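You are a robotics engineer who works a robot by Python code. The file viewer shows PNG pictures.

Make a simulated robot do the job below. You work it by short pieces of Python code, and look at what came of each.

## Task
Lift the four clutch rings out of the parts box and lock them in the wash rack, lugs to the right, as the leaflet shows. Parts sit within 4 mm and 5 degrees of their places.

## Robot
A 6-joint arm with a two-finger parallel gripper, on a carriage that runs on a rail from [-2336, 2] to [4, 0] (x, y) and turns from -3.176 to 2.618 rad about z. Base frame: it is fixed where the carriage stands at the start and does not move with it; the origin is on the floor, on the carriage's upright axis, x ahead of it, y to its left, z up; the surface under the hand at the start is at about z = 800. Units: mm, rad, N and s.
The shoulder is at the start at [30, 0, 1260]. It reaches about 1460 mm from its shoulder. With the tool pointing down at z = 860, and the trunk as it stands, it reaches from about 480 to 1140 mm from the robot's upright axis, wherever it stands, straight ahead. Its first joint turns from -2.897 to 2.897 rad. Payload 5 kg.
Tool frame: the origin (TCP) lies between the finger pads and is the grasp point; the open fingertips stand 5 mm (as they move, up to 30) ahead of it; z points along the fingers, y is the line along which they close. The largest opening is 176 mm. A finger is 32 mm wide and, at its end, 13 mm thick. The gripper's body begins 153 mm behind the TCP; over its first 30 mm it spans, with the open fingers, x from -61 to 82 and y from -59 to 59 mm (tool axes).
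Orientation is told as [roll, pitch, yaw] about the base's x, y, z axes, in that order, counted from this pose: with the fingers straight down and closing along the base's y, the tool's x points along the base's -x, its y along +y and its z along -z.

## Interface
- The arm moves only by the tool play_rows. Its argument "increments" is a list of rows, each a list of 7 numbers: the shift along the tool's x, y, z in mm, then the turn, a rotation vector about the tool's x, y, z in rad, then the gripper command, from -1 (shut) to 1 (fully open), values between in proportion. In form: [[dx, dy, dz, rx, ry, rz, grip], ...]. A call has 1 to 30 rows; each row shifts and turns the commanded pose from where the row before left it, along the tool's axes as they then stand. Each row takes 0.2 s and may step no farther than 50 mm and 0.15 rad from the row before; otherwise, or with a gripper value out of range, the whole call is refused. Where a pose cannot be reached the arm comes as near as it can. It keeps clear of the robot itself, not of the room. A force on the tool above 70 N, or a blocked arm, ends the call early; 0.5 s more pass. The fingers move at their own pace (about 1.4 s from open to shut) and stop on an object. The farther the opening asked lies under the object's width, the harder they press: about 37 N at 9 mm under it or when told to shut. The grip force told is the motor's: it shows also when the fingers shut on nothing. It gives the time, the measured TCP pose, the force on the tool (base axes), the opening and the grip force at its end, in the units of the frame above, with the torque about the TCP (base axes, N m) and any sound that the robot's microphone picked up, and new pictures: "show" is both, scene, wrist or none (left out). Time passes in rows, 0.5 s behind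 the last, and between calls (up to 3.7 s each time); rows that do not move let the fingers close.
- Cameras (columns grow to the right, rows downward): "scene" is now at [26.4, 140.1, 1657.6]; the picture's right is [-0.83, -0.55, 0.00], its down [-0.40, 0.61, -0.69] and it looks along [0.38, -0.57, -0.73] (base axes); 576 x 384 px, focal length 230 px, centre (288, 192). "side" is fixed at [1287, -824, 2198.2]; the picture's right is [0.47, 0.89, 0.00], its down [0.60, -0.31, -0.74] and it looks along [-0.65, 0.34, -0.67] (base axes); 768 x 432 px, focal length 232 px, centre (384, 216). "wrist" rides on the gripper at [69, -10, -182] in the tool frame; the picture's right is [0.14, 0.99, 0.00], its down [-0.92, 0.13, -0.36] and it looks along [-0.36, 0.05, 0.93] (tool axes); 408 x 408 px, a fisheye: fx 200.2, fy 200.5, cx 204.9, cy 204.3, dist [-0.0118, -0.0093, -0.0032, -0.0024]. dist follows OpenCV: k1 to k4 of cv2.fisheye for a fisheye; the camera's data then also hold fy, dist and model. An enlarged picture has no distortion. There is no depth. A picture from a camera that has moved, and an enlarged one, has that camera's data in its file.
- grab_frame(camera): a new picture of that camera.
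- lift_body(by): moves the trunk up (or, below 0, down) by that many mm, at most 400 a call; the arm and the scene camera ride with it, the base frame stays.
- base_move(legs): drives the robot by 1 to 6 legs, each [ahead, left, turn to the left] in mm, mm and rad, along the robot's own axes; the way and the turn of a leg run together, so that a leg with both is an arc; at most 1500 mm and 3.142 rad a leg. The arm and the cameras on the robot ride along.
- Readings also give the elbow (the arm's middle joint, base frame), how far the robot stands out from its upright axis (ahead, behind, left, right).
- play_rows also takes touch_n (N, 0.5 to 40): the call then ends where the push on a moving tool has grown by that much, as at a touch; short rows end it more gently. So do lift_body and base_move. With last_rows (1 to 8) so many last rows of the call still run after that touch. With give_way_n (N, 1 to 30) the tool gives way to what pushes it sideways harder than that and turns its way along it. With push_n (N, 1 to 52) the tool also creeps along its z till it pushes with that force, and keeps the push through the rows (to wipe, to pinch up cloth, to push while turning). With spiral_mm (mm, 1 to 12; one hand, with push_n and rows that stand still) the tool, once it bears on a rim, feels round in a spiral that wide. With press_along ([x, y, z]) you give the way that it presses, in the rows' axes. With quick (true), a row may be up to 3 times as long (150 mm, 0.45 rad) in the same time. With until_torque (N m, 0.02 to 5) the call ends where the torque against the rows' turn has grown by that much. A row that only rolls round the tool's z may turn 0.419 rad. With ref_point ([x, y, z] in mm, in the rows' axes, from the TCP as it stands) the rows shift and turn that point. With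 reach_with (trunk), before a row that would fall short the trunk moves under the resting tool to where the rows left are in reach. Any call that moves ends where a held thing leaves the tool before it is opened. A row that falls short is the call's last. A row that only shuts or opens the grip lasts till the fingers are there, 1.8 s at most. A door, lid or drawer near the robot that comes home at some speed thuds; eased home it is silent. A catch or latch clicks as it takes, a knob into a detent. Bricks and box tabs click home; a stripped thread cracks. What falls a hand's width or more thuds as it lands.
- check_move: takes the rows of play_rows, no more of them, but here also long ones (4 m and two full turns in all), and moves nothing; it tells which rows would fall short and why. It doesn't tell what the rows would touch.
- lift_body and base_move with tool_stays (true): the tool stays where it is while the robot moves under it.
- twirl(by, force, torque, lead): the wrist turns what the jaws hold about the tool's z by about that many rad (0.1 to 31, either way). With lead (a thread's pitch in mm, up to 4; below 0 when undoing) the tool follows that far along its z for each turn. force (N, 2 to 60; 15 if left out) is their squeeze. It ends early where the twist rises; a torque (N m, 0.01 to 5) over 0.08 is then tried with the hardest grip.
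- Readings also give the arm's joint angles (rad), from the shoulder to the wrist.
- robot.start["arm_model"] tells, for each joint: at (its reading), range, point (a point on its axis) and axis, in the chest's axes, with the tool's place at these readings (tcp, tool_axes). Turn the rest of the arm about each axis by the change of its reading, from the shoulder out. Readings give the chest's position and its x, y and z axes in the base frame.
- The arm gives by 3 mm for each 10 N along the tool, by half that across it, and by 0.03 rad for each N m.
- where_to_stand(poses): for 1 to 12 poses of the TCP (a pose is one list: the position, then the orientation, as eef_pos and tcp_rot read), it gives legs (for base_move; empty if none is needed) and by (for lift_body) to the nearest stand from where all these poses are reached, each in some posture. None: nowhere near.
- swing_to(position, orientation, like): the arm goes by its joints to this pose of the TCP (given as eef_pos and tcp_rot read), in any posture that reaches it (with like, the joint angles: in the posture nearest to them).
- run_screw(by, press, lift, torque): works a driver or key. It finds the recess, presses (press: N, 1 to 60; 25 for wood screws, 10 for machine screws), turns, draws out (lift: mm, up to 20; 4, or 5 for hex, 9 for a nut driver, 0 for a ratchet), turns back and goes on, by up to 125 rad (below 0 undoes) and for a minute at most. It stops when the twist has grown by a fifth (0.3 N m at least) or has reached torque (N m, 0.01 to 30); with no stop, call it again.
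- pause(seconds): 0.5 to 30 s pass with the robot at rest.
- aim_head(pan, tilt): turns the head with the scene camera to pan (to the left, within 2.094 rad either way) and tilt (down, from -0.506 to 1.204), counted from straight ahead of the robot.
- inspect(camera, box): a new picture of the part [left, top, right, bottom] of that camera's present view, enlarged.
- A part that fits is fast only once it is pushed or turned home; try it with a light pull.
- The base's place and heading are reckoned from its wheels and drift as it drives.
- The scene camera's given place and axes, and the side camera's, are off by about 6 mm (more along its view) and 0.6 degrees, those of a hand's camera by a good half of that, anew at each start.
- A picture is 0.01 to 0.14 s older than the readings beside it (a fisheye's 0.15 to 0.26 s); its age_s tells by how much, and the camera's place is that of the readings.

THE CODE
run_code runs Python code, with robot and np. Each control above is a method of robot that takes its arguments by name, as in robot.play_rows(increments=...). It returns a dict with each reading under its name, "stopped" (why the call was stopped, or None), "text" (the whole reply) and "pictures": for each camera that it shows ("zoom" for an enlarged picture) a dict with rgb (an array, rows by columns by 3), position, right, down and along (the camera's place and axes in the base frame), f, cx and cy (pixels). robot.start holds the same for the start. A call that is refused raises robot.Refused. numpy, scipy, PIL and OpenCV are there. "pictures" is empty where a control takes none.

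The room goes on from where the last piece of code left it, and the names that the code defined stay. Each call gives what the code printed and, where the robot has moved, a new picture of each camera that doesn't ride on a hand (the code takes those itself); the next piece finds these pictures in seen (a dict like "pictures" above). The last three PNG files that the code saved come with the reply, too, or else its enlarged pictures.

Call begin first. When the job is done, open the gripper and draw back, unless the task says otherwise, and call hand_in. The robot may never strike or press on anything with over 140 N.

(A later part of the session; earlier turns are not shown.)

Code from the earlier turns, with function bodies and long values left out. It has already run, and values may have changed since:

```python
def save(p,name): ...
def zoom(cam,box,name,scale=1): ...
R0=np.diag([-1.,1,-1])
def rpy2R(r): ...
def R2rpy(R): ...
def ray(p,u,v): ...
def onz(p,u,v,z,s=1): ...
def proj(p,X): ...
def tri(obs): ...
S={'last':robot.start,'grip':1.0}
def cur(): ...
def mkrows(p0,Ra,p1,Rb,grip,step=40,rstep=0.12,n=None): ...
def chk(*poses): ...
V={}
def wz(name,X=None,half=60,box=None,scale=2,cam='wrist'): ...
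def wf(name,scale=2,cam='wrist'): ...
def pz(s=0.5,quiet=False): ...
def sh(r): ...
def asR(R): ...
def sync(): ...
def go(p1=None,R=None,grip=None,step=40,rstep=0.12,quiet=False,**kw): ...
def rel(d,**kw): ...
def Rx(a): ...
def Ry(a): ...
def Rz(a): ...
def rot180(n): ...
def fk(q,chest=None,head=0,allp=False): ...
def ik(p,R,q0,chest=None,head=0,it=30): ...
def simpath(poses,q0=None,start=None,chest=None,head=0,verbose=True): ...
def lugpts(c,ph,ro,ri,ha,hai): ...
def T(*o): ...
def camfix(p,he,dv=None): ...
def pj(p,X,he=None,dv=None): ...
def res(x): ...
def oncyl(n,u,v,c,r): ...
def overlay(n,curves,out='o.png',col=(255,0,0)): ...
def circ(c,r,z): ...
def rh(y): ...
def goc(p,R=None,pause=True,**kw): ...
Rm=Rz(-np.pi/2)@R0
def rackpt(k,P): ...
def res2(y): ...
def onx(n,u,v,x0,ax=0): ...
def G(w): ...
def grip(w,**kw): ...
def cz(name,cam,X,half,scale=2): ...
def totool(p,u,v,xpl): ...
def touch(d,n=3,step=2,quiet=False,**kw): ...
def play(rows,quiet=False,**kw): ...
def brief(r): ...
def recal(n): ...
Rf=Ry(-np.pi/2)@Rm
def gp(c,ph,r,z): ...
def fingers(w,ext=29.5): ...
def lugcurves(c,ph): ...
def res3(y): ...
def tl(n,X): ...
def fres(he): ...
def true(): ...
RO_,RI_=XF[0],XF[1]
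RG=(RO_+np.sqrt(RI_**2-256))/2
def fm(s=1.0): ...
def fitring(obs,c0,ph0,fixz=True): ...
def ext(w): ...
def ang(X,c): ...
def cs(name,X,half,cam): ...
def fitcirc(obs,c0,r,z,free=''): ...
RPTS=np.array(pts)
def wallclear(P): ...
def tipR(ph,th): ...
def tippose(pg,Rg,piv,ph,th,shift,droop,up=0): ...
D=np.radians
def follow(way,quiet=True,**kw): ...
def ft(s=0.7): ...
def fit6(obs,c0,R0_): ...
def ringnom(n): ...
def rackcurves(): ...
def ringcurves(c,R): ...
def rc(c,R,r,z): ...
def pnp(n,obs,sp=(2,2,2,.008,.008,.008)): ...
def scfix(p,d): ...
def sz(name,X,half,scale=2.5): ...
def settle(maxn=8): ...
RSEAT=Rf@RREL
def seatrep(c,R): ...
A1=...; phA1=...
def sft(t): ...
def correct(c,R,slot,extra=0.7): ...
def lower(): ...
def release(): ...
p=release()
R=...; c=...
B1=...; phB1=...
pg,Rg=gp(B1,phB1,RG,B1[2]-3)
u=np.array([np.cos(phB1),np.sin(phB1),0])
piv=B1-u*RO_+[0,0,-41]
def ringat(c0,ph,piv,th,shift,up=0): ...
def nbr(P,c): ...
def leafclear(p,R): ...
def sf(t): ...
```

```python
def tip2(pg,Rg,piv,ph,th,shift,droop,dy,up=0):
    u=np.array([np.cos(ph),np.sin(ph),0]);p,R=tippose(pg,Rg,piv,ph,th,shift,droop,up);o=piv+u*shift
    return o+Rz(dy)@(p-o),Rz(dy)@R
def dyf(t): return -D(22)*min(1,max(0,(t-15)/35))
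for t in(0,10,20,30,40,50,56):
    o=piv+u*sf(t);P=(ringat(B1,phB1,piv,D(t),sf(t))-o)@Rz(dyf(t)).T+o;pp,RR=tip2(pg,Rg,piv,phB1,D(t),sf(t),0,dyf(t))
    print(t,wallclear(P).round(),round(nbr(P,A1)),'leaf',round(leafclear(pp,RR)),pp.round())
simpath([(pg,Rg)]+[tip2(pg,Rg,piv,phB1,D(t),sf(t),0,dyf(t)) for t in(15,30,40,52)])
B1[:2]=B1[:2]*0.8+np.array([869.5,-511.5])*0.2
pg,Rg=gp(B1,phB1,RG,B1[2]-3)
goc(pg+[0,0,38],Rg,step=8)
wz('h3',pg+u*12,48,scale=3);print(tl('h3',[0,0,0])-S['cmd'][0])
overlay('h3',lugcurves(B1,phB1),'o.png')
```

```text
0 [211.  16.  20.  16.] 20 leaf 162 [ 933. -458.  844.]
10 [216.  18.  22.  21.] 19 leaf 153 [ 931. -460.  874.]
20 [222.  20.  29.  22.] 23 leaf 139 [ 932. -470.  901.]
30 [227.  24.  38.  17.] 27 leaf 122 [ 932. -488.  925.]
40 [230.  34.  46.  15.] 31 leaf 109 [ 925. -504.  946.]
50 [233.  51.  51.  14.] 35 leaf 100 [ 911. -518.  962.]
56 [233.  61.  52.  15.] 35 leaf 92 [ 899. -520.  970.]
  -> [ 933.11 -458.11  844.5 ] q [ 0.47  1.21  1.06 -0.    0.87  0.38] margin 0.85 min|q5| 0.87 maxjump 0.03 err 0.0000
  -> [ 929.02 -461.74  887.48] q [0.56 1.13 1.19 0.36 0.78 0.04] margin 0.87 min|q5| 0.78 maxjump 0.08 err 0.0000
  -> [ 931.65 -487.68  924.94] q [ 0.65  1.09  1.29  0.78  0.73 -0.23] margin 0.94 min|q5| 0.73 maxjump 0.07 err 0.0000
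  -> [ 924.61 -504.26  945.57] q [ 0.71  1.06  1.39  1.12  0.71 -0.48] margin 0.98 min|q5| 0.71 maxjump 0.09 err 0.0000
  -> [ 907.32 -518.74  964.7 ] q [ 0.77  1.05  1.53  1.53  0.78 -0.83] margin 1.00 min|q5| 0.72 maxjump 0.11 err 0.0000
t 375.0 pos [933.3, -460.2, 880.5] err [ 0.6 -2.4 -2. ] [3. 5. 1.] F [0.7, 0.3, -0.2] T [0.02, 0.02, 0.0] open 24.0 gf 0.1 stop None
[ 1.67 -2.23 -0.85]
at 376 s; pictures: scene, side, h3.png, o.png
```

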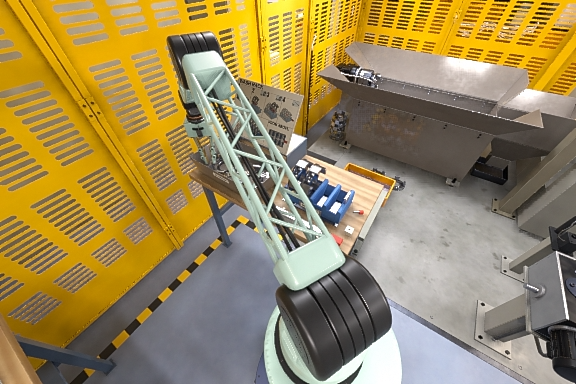

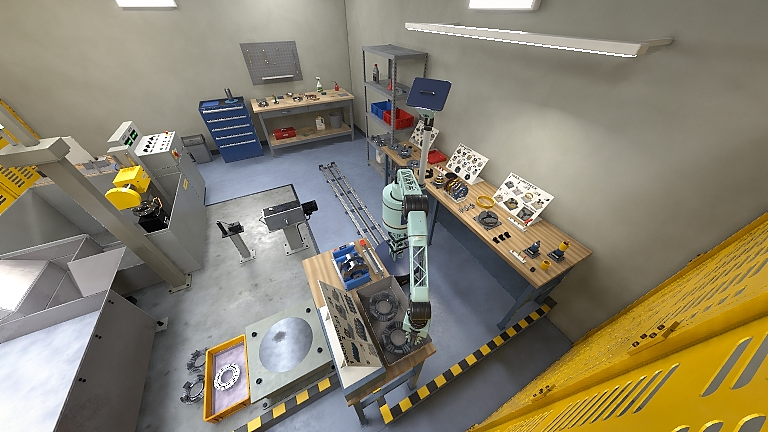

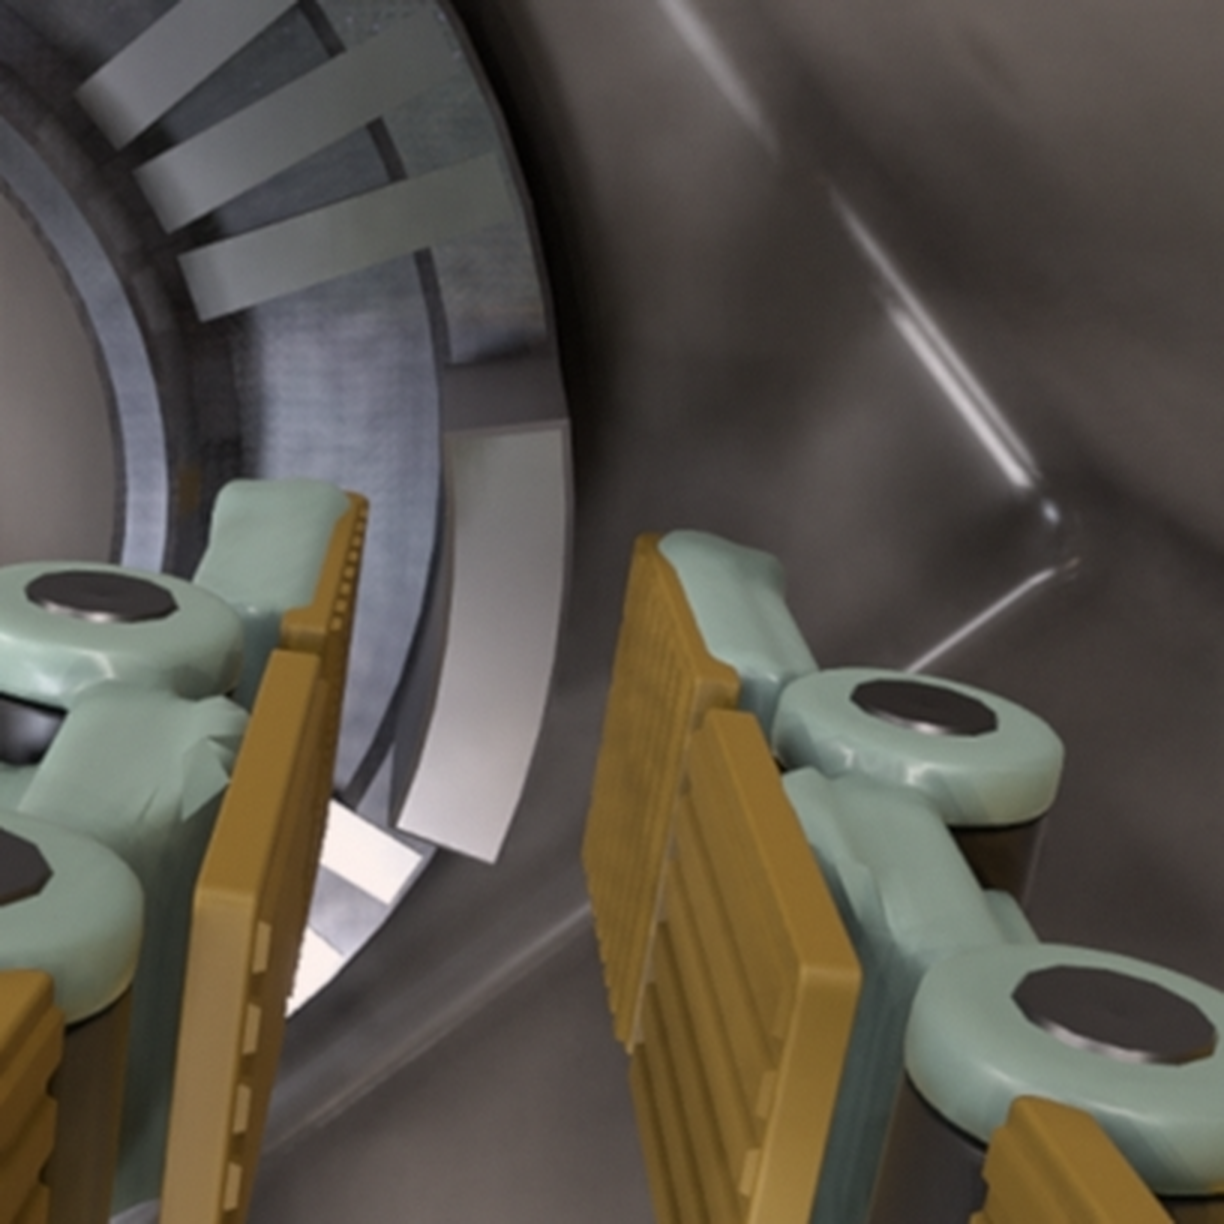

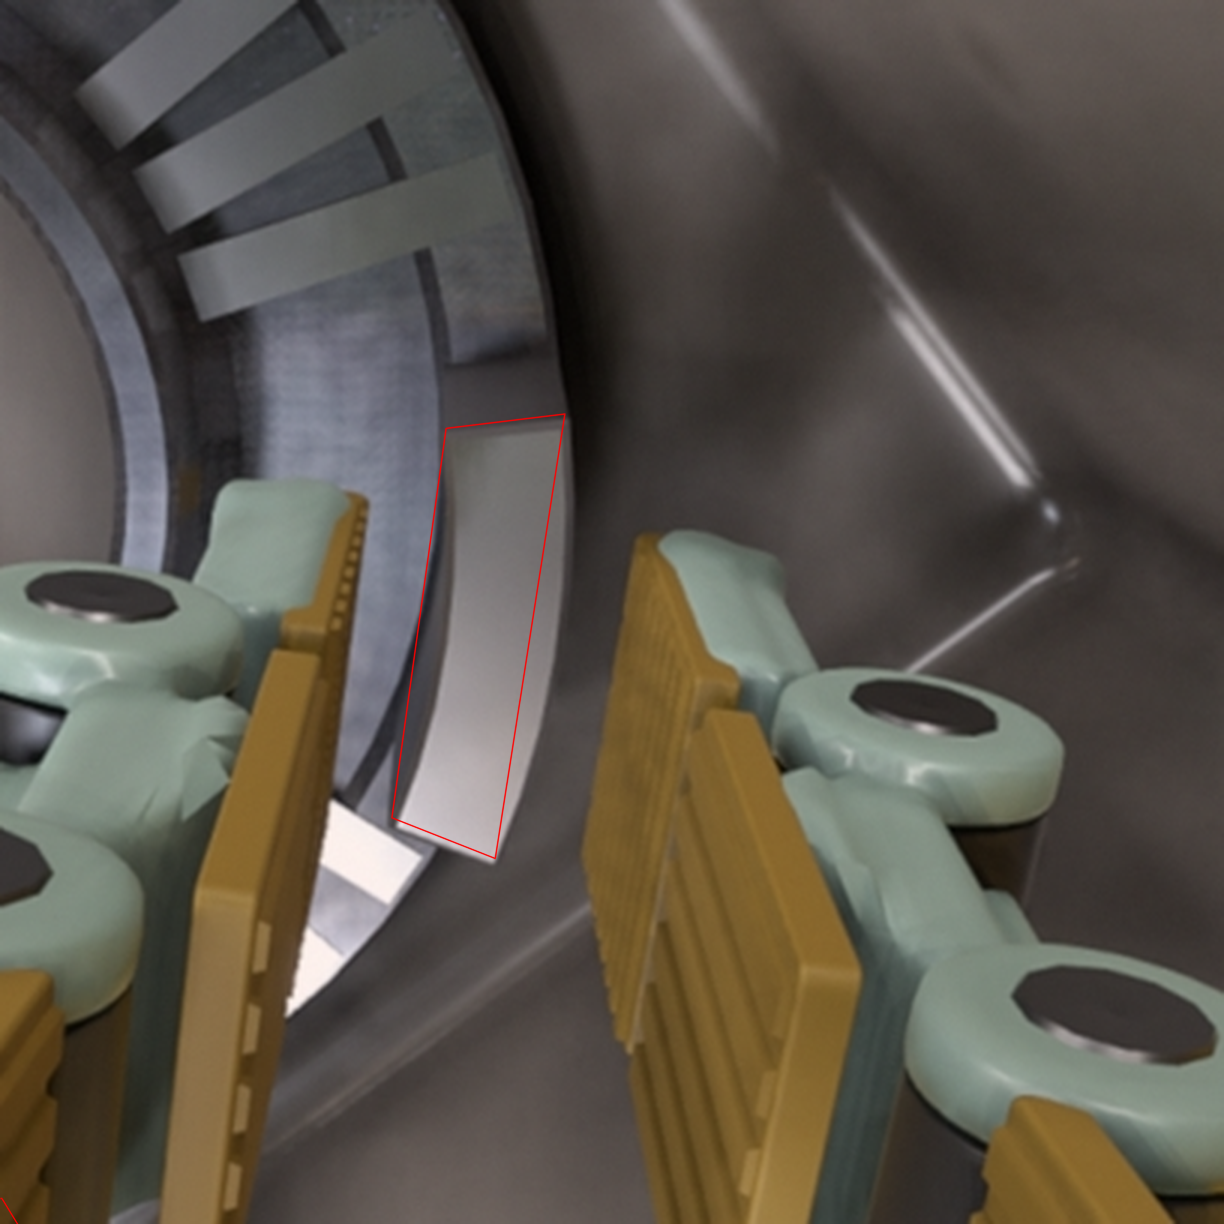

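```python
p,R=S['cmd'];S['cmd']=(p+[0.9,-1.8,-0.5],R)
def grab_lug(pg,Rg,zmax):
    goc(pg+[0,0,35],Rg,step=5)
    r=touch([0,0,-41],3,2);print(S['cmd'][0])
    assert r['stopped'] and S['cmd'][0][2]<zmax
    go([pg[0],pg[1],S['cmd'][0][2]+1.3],step=5,quiet=True);pz(0.5)
    pg=S['cmd'][0].copy()
    grip(16.5,quiet=True);grip(None,quiet=True);ft();return pg
pg=grab_lug(pg,Rg,847)
piv=B1-u*RO_;piv[2]=pg[2]-38
for a,b in((0,6),(6,15),(15,30),(30,40.5)):
    follow([tip2(pg,Rg,piv,phB1,D(t),sf(t),0,dyf(t)) for t in np.arange(a+1.5,b+.1,1.5)]);r=ft()
    assert abs(r['opening']-13.8)<1.5
wz('k6',S['cmd'][0]+S['cmd'][1]@[0,-RG,0],85,scale=3);cz('s1','side',B1+[0,0,40],28,1.6)
```

```text
t 376.0 pos [933.2, -457.0, 878.4] err [ 0.5  0.8 -1.1] [3. 5. 1.] F [-0.4, -0.1, -0.2] T [-0.01, -0.01, 0.02] open 24.0 gf 0.1 stop None
t 381.0 pos [933.7, -458.1, 844.4] err [ 1.  -0.3  0.8] [3. 5. 1.] F [-0.1, 0.9, -0.3] T [-0.01, -0.01, 0.0] open 24.0 gf 0.0 stop stopped in row 19: the force on the tool changed by as much as was ask
[ 932.71 -457.85  843.58]
pause [932.1, -457.6, 844.5] [-0.002, 0.006, -0.844] [-0.7, 0.6, 0.4] [-0.01, 0.01, 0.01] 24.0 0.0
  F [-1.1 -0.4 -0.5] Ftool [ 0.43 -1.09  0.5 ] Ttool [ 0.01 -0.22  0.  ] open 13.8 err [-0.8  0.  -0.5] [ 2.  6. -1.]
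  F [ -1.5  -1.9 -10.6] Ftool [-0.46 -3.43 10.31] Ttool [0.09 0.01 0.02] open 13.8 err [ 0.6 -0.1 -3.5] [5. 3. 0.]
  F [ 0.2 -0.5 -9.3] Ftool [-0.53 -2.56  8.94] Ttool [ 0.01 -0.03 -0.04] open 13.8 err [ 0.7  0.3 -3. ] [ 3.  3. -0.]
  F [ 1.1  0.3 -9. ] Ftool [-0.36 -3.47  8.37] Ttool [ 0.1  -0.03 -0.13] open 13.8 err [ 1.4  0.4 -3.6] [10.  2.  2.]
  F [ -0.3  -2.2 -12. ] Ftool [-1.84 -8.63  8.43] Ttool [ 0.39  0.14 -0.14] open 13.8 err [ 2.4  0.4 -4. ] [11.  1. -3.]
at 394 s; pictures: scene, side, k6.png, s1.png
```

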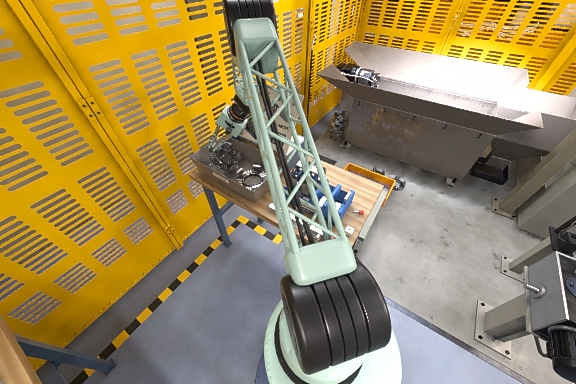

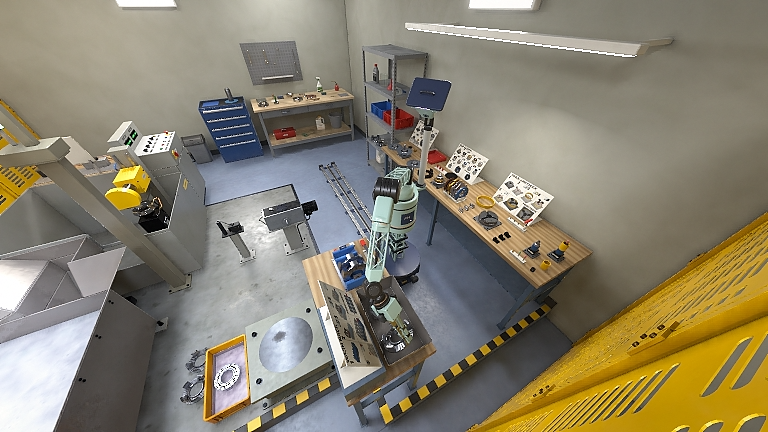

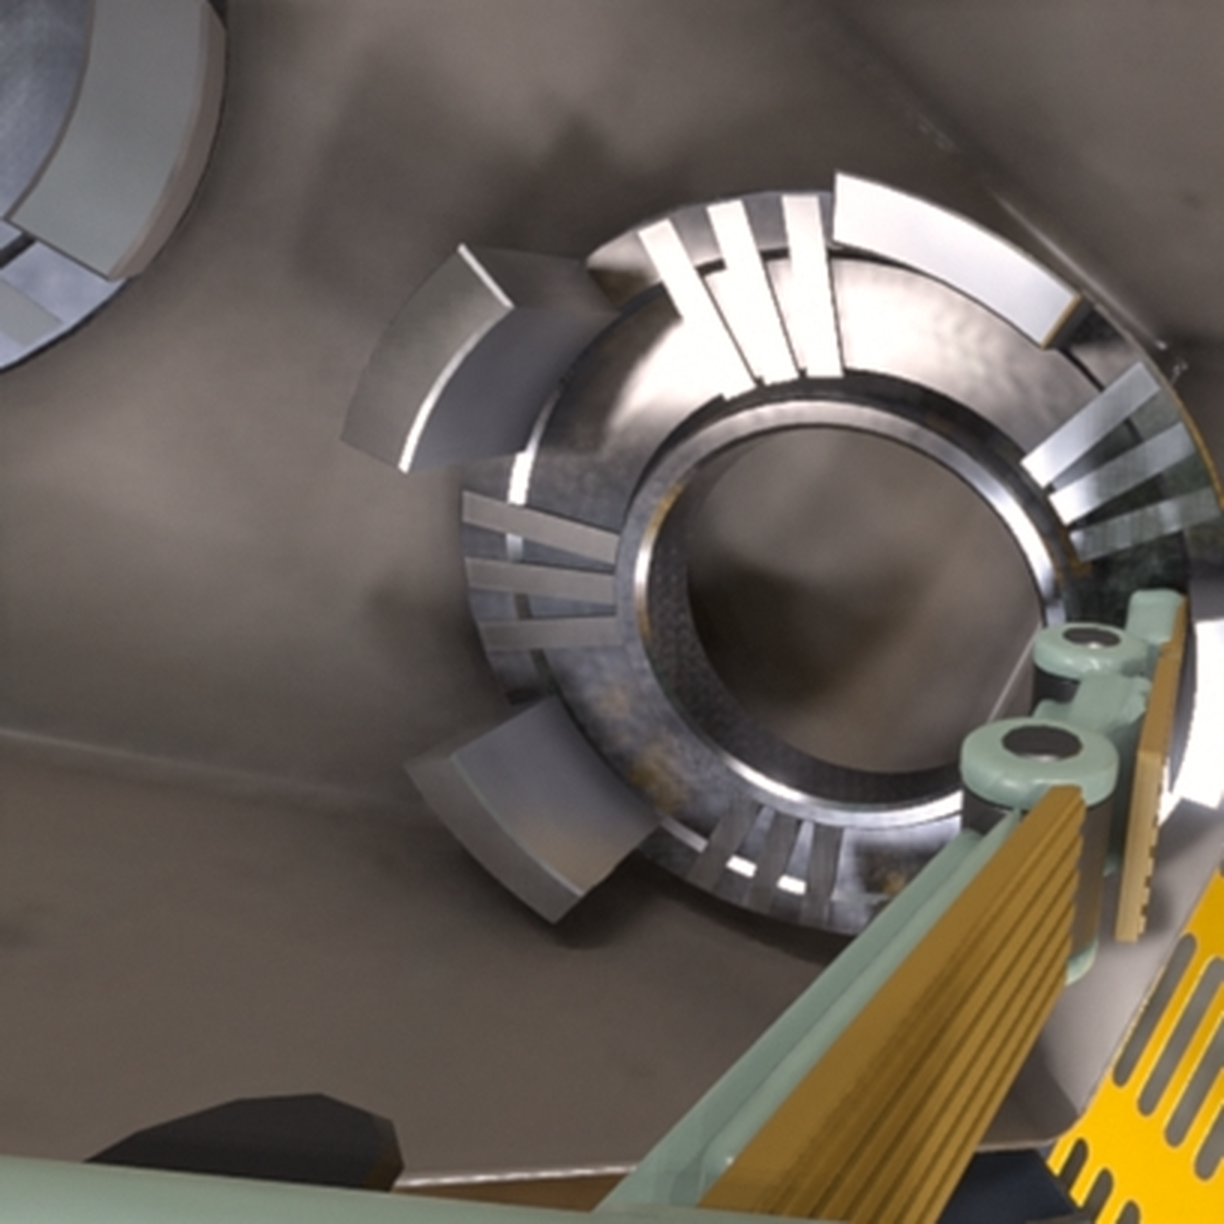

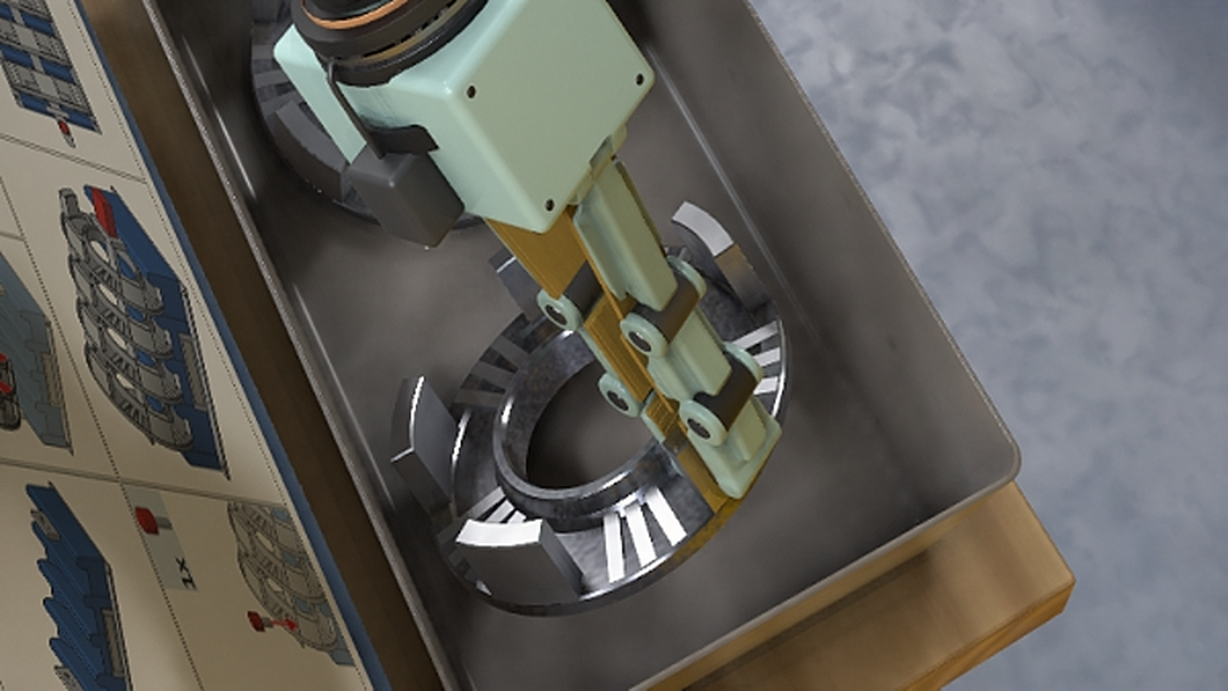

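```python
c,R=fit6({'k6':[(462,243),(342,438),(514,306),(405,474),(836,171),(834,240),(1081,295),(1045,347),(406,767),(451,754),(554,923),(583,894)]},*ringnom('k6'))
print('pivot',c+R@[-RO_,0,-41],'wall',wallclear(RPTS@R.T+c))
for a,b in((41,47),(47,54)):
    follow([tip2(pg,Rg,piv,phB1,D(t),sf(t),D((t-41)/13*4),dyf(t)) for t in np.arange(a+1,b+.1,1)]);r=ft()
for i in range(3):
    follow([tip2(pg,Rg,piv,phB1,D(55+i),sf(55+i),D(4),dyf(55),4*(i+1))],step=2);r=ft()
    assert abs(r['opening']-13.8)<1.5
assert r['wrist_force'][2]<-17
p=S['cmd'][0];print(p);h=phB1+dyf(60)
def RT(h,t): return Rz(h)@Ry(-t)@Rm
follow([([p[0]-5,p[1]+8,1040],RT(h*0.7,D(68))),([p[0]-30,p[1]+10,1120],RT(0,D(90)))],step=6,rstep=0.035);ft()
Rp=Rz(-0.01)@Ry(-0.01)@Rf
follow([([760,-520,1200],Rf),([560,-560,1200],Rf),([263,-579.5,1200],Rp),([263,-579.5,1110],Rp)],step=15,rstep=0.05)
follow([([264,-579.5,1068],Rp)],step=6);ft()
wz('k9',S['cmd'][0]+S['cmd'][1]@[0,-RG-15,0],85,scale=3)
sz('s3',[278,-579,945],28)
```

```text
centre [ 867.24 -531.37  894.69] axis [-0.56 -0.28  0.78] tilt 38.6 rms 1.7 | in tool: c [  0.05 -80.91  -3.98] rot deg [ 1.26  0.48 -0.02]
pivot [ 827.79 -550.11  807.33] wall [230.    32.11  44.92  15.79]
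  F [ -0.7  -0.9 -12.1] Ftool [-0.52 -9.24  7.88] Ttool [ 0.15  0.07 -0.24] open 13.8 err [ 1.2 -0.2 -4.8] [ 4.  0. -7.]
  F [  0.5  -1.3 -10.7] Ftool [-1.34 -8.13  6.97] Ttool [ 0.23 -0.02 -0.31] open 13.8 err [ 0.9  0.  -3.7] [ 8. -2. -4.]
  F [ -0.6   0.5 -15.5] Ftool [  0.64 -12.27   9.48] Ttool [-0.25 -0.08  0.03] open 13.8 err [ 2.2  1.1 -4.5] [3. 1. 2.]
  F [  0.6   0.4 -19.2] Ftool [ -0.04 -14.79  12.26] Ttool [-0.4  -0.02 -0.07] open 14.0 err [ 2.6 -0.3 -5.6] [-7.  7.  9.]
  F [ -0.6   1.2 -20.6] Ftool [  1.25 -16.64  12.15] Ttool [-0.36  0.08  0.1 ] open 14.0 err [ 1.4  0.4 -6.8] [-7. -0.  5.]
[ 897.37 -520.19  983.85]
  F [ -0.5   0.3 -19.7] Ftool [  0.26 -19.71  -0.23] Ttool [ 0.63 -0.   -0.03] open 13.5 err [ 2.6 -0.8 -2.7] [14.  5.  2.]
  F [  0.4   0.1 -19.4] Ftool [  0.05 -19.4    0.34] Ttool [0.58 0.01 0.  ] open 13.5 err [ 2.8 -0.1  1.7] [ 7. -1.  3.]
at 424 s; pictures: scene, side, k9.png, s3.png
```

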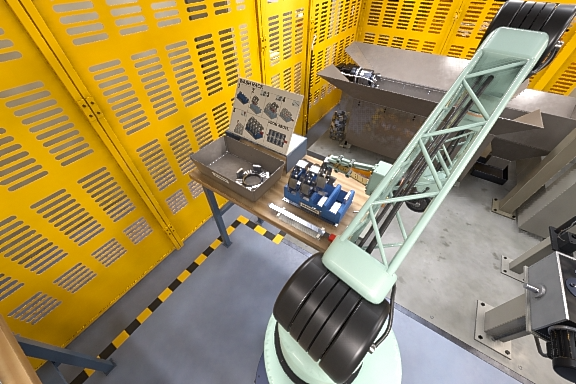

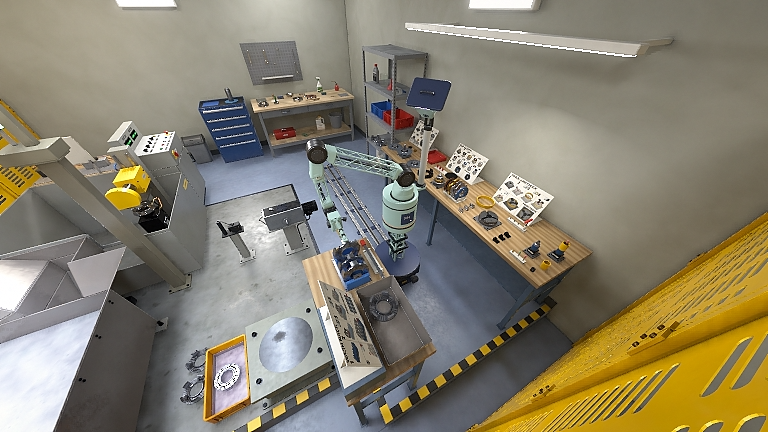

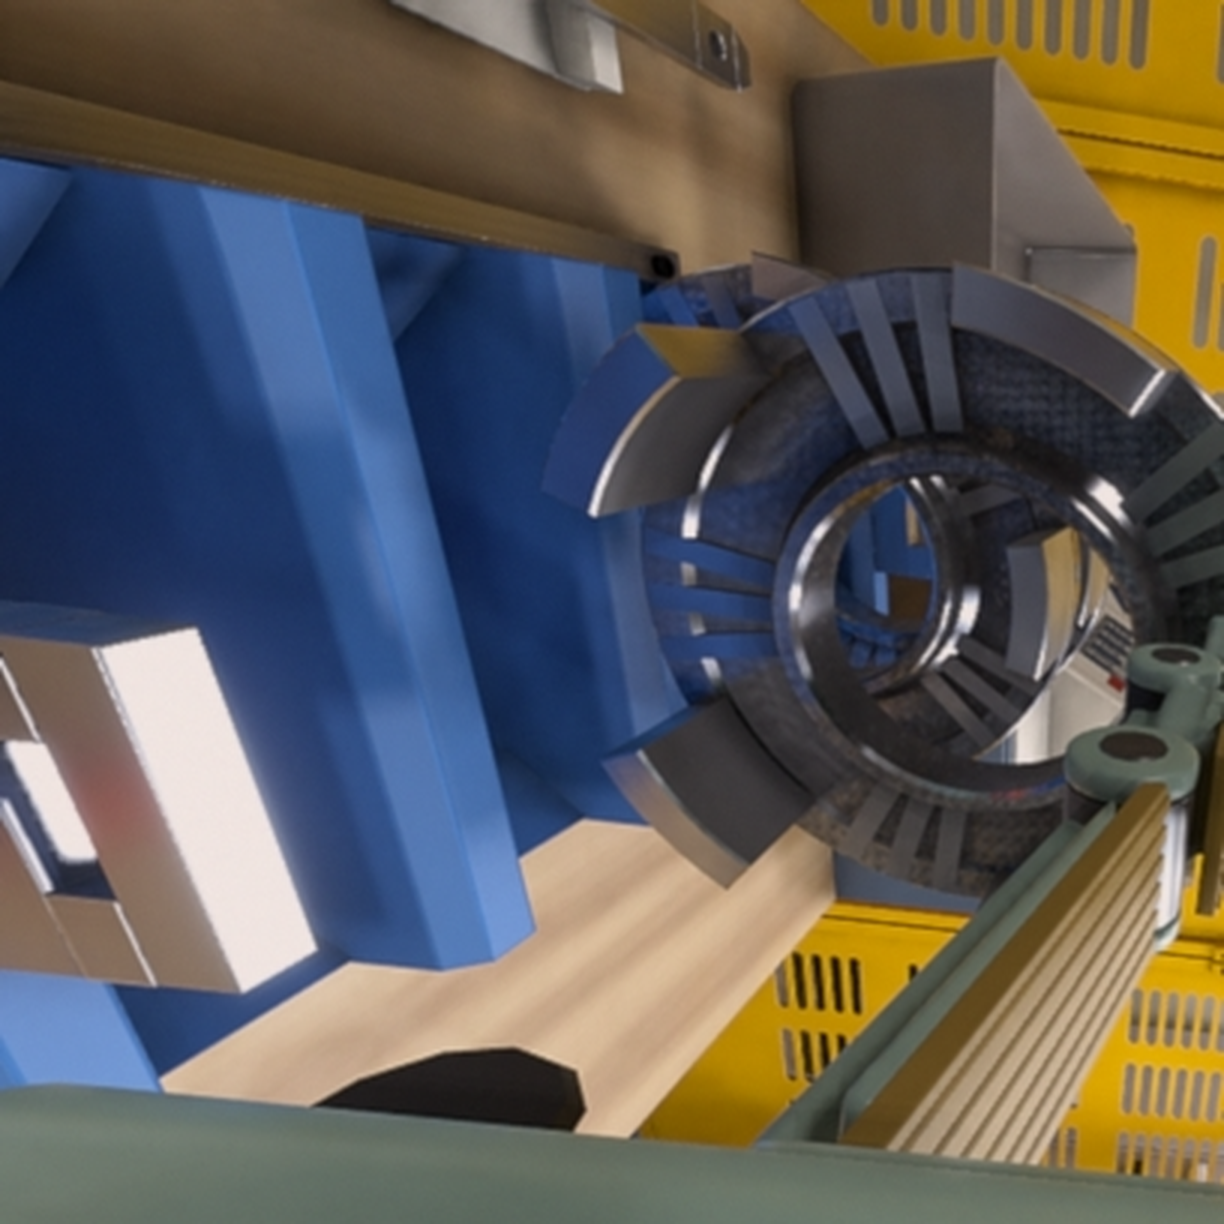

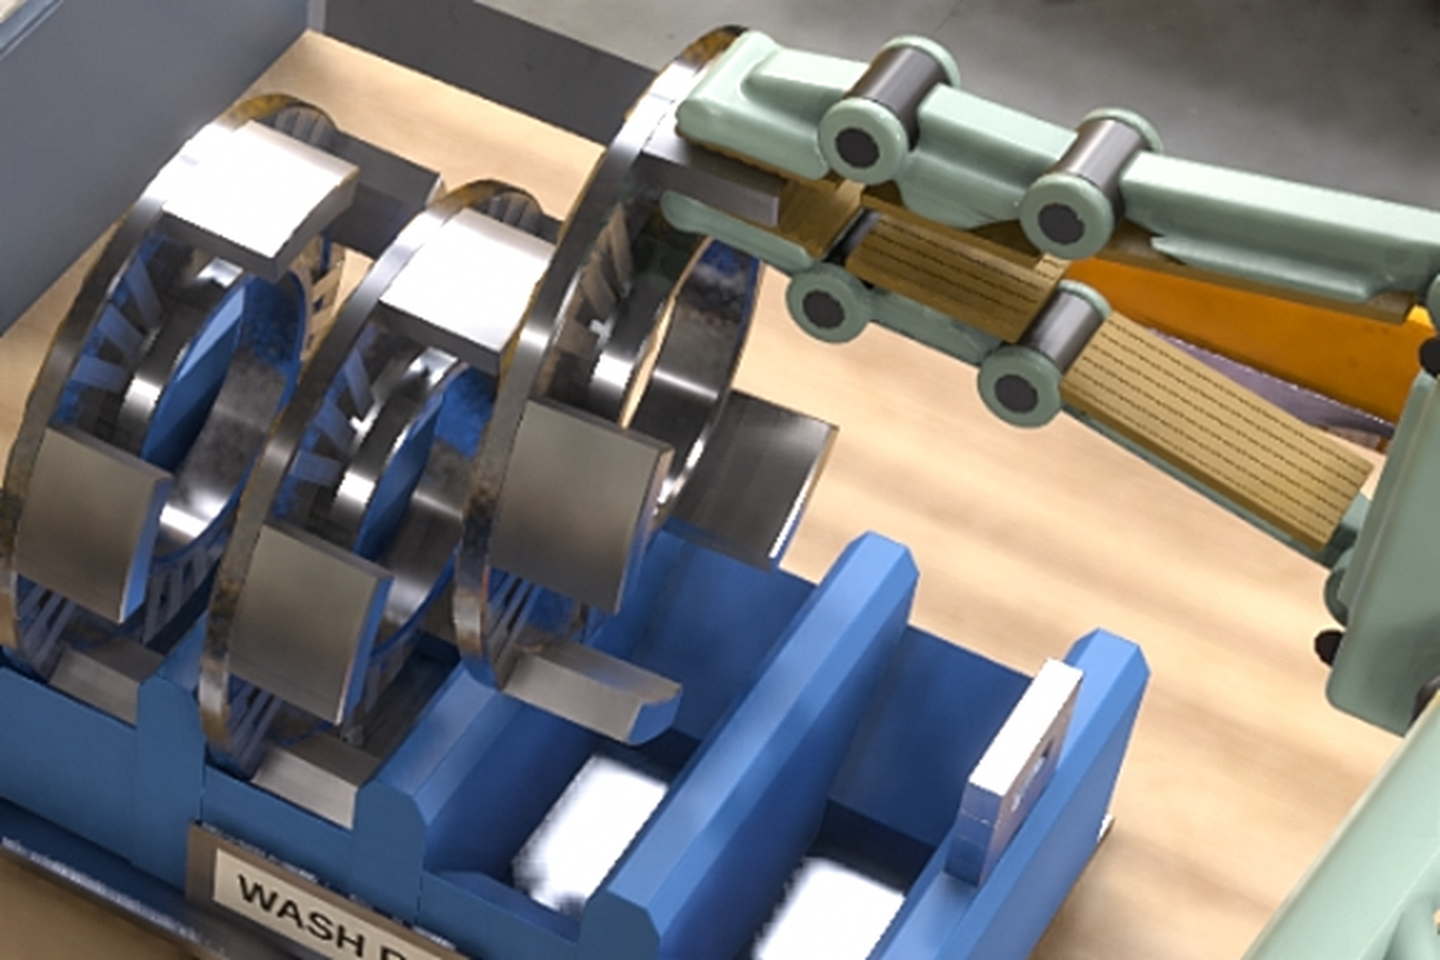

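```python
V['k9']['dv']=pnp('k9',{'1Nm':(288,201),'1Np':(360,216),'1Fm':(493,959),'1Fp':(535,931),'2Np':(637,271),'2Nm':(603,265),'RNm':(95,649),'RNp':(197,628),'RFm':(243,993),'RFp':(318,949)})
c,R=fit6({'k9':[(638,323),(679,377),(593,518),(953,261),(951,324),(1167,370),(1132,417),(604,762),(643,751),(726,889),(753,864)],'s3':[(659,451),(616,614),(838,427),(630,744),(643,708),(683,686)]},*ringnom('k9'));seatrep(c,R)
correct(c,R,3);lower()
settle();print(S['cmd'][0])
```

```text
dv [-3.03  0.77 -1.3 ] [-5.77 -0.88 -4.77] res [-2.  0.  2.  0.  1.  1.  1. -2.  0.  1. -1. -0.  1. -0. -1. -1. -0.  0. -1.  1.]
centre [ 266.   -580.11  986.86] axis [-1.   -0.04  0.02] tilt 88.8 rms 2.5 | in tool: c [ -1.7  -82.61  -2.77] rot deg [ 1.34  3.07 -0.25]
seat: centre [ 266.   -580.11  986.86] rot deg [-0.07  1.15  2.43]
shift [-3.32  0.76 -0.06] rot [ 0.07 -1.15 -2.43]
  F [ -0.1  -0.8 -20.5] Ftool [ -0.89 -20.49  -0.43] Ttool [ 0.6  -0.06 -0.01] open 13.5 err [ 2.8 -0.4  1.4] [12. -2.  2.]
t 430.3 pos [263.0, -578.9, 1000.5] err [ 2.3 -0.2  0.5] [ 4.  5. -2.] F [0.0, 0.1, -19.5] T [0.04, 0.62, 0.04] open 13.5 gf 36.5 stop None
  F [ -0.7   0.5 -19.1] Ftool [  0.35 -19.08  -1.21] Ttool [0.57 0.03 0.01] open 13.5 err [ 2.4 -0.2  0.4] [ 5. -3.  4.]
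t 434.4 pos [263.7, -579.2, 989.3] err [ 3.  -0.5 -0.4] [ 3.  1. -2.] F [-0.8, 0.5, -14.8] T [0.04, 0.44, 0.05] open 13.5 gf 36.8 stop stopped in row 14: the force on the tool changed by as much as was ask
  F [ -0.8   2.  -17.2] Ftool [  1.87 -17.18  -1.41] Ttool [ 0.47  0.1  -0.03] open 13.5 err [ 3.  -0.5 -0.4] [ 1. -2.  3.]
[ 260.68 -578.74  989.68]
  F [  0.3  -3.4 -12.3] Ftool [ -3.39 -12.31   0.11] Ttool [ 0.46 -0.12 -0.05] open 13.5 err [ 3.  -0.5  0.5] [-0. -2. -1.]
  F [-1.6  0.7 -7.3] Ftool [ 0.58 -7.25 -1.87] Ttool [0.29 0.29 0.12] open 13.5 err [2.6 0.1 1.3] [-2. -1.  2.]
  F [-1.3  0.7 -0.9] Ftool [ 0.63 -0.85 -1.37] Ttool [ 0.12 -0.07 -0.23] open 13.5 err [1.6 0.2 2.9] [-12.  -1.   3.]
[ 260.43 -578.88  986.68]
at 438 s; pictures: scene, side
```

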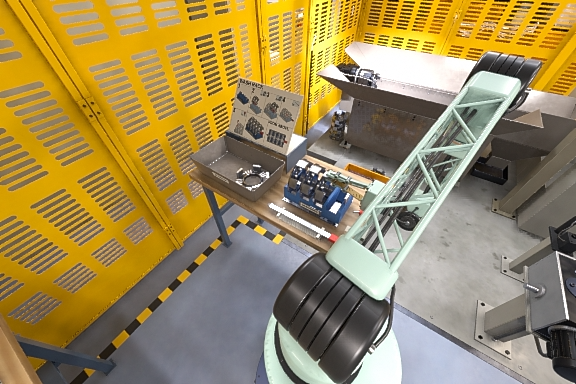

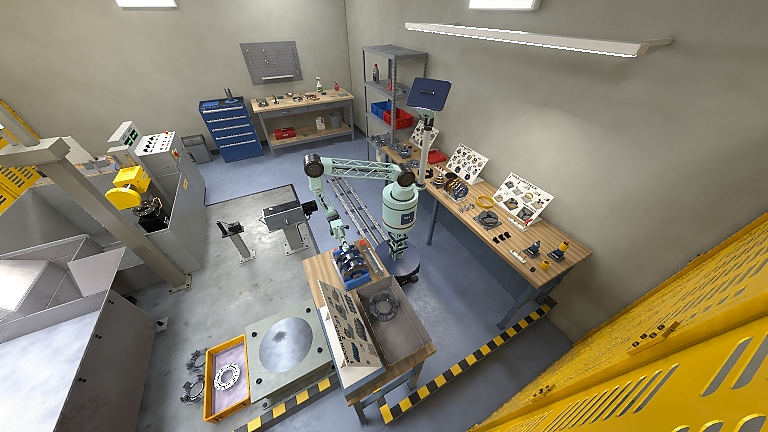

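```python
p=release()
wz('c1',[p[0]+9,-579.7,930],70,scale=3);sz('s3',[p[0],-579,910],26)
pg,Rg=gp(A1,phA1,RG,844.5)
follow([([230,-579,1160],Rf),([540,-520,1160],Ry(-0.8)@Rm),([720,-490,1080],Rg),(pg+[0,0,150],Rg)],step=30,rstep=0.1)
goc(pg+[0,0,90],Rg,grip=G(26),step=15)
wz('a9',A1+[12,0,0],72,scale=3)
```

```text
F [-0.6  0.2  0.6] Ftool [ 0.17  0.62 -0.59] Ttool [-0.03 -0.01 -0.01] open 19.1 err [1.4 1.  2.5] [ 5.  0. -1.]
  F [ 0.3 -0.7 -0.1] Ftool [-0.68 -0.11  0.33] Ttool [ 0.01 -0.01  0.02] open 27.2 err [1.4 1.  2.5] [ 5.  0. -1.]
  F [-0.5 -0.7  0. ] Ftool [-0.7  -0.01 -0.5 ] Ttool [-0.03  0.04 -0.04] open 27.2 err [ 3.2 -0.9  0.1] [ 6. -4.  1.]
t 446.4 pos [222.5, -578.9, 991.8] err [ 4.1 -0.   0.1] [ 0.  6. -4.] F [-1.1, -0.5, -0.7] T [-0.01, 0.04, -0.01] open 27.2 gf 0.1 stop None
t 447.8 pos [208.2, -578.4, 1037.1] err [2.8 0.5 0.4] [ 6. 12. -7.] F [-0.5, 0.0, 0.6] T [0.02, 0.02, 0.08] open 27.2 gf 0.0 stop None
t 456.3 pos [761.0, -498.4, 934.0] err [ 4.  -0.2 -0.5] [2. 4. 1.] F [-0.3, 0.2, 0.2] T [-0.02, 0.0, 0.03] open 26.2 gf 0.0 stop None
at 457 s; pictures: scene, side, c1.png, s3.png, a9.png
```

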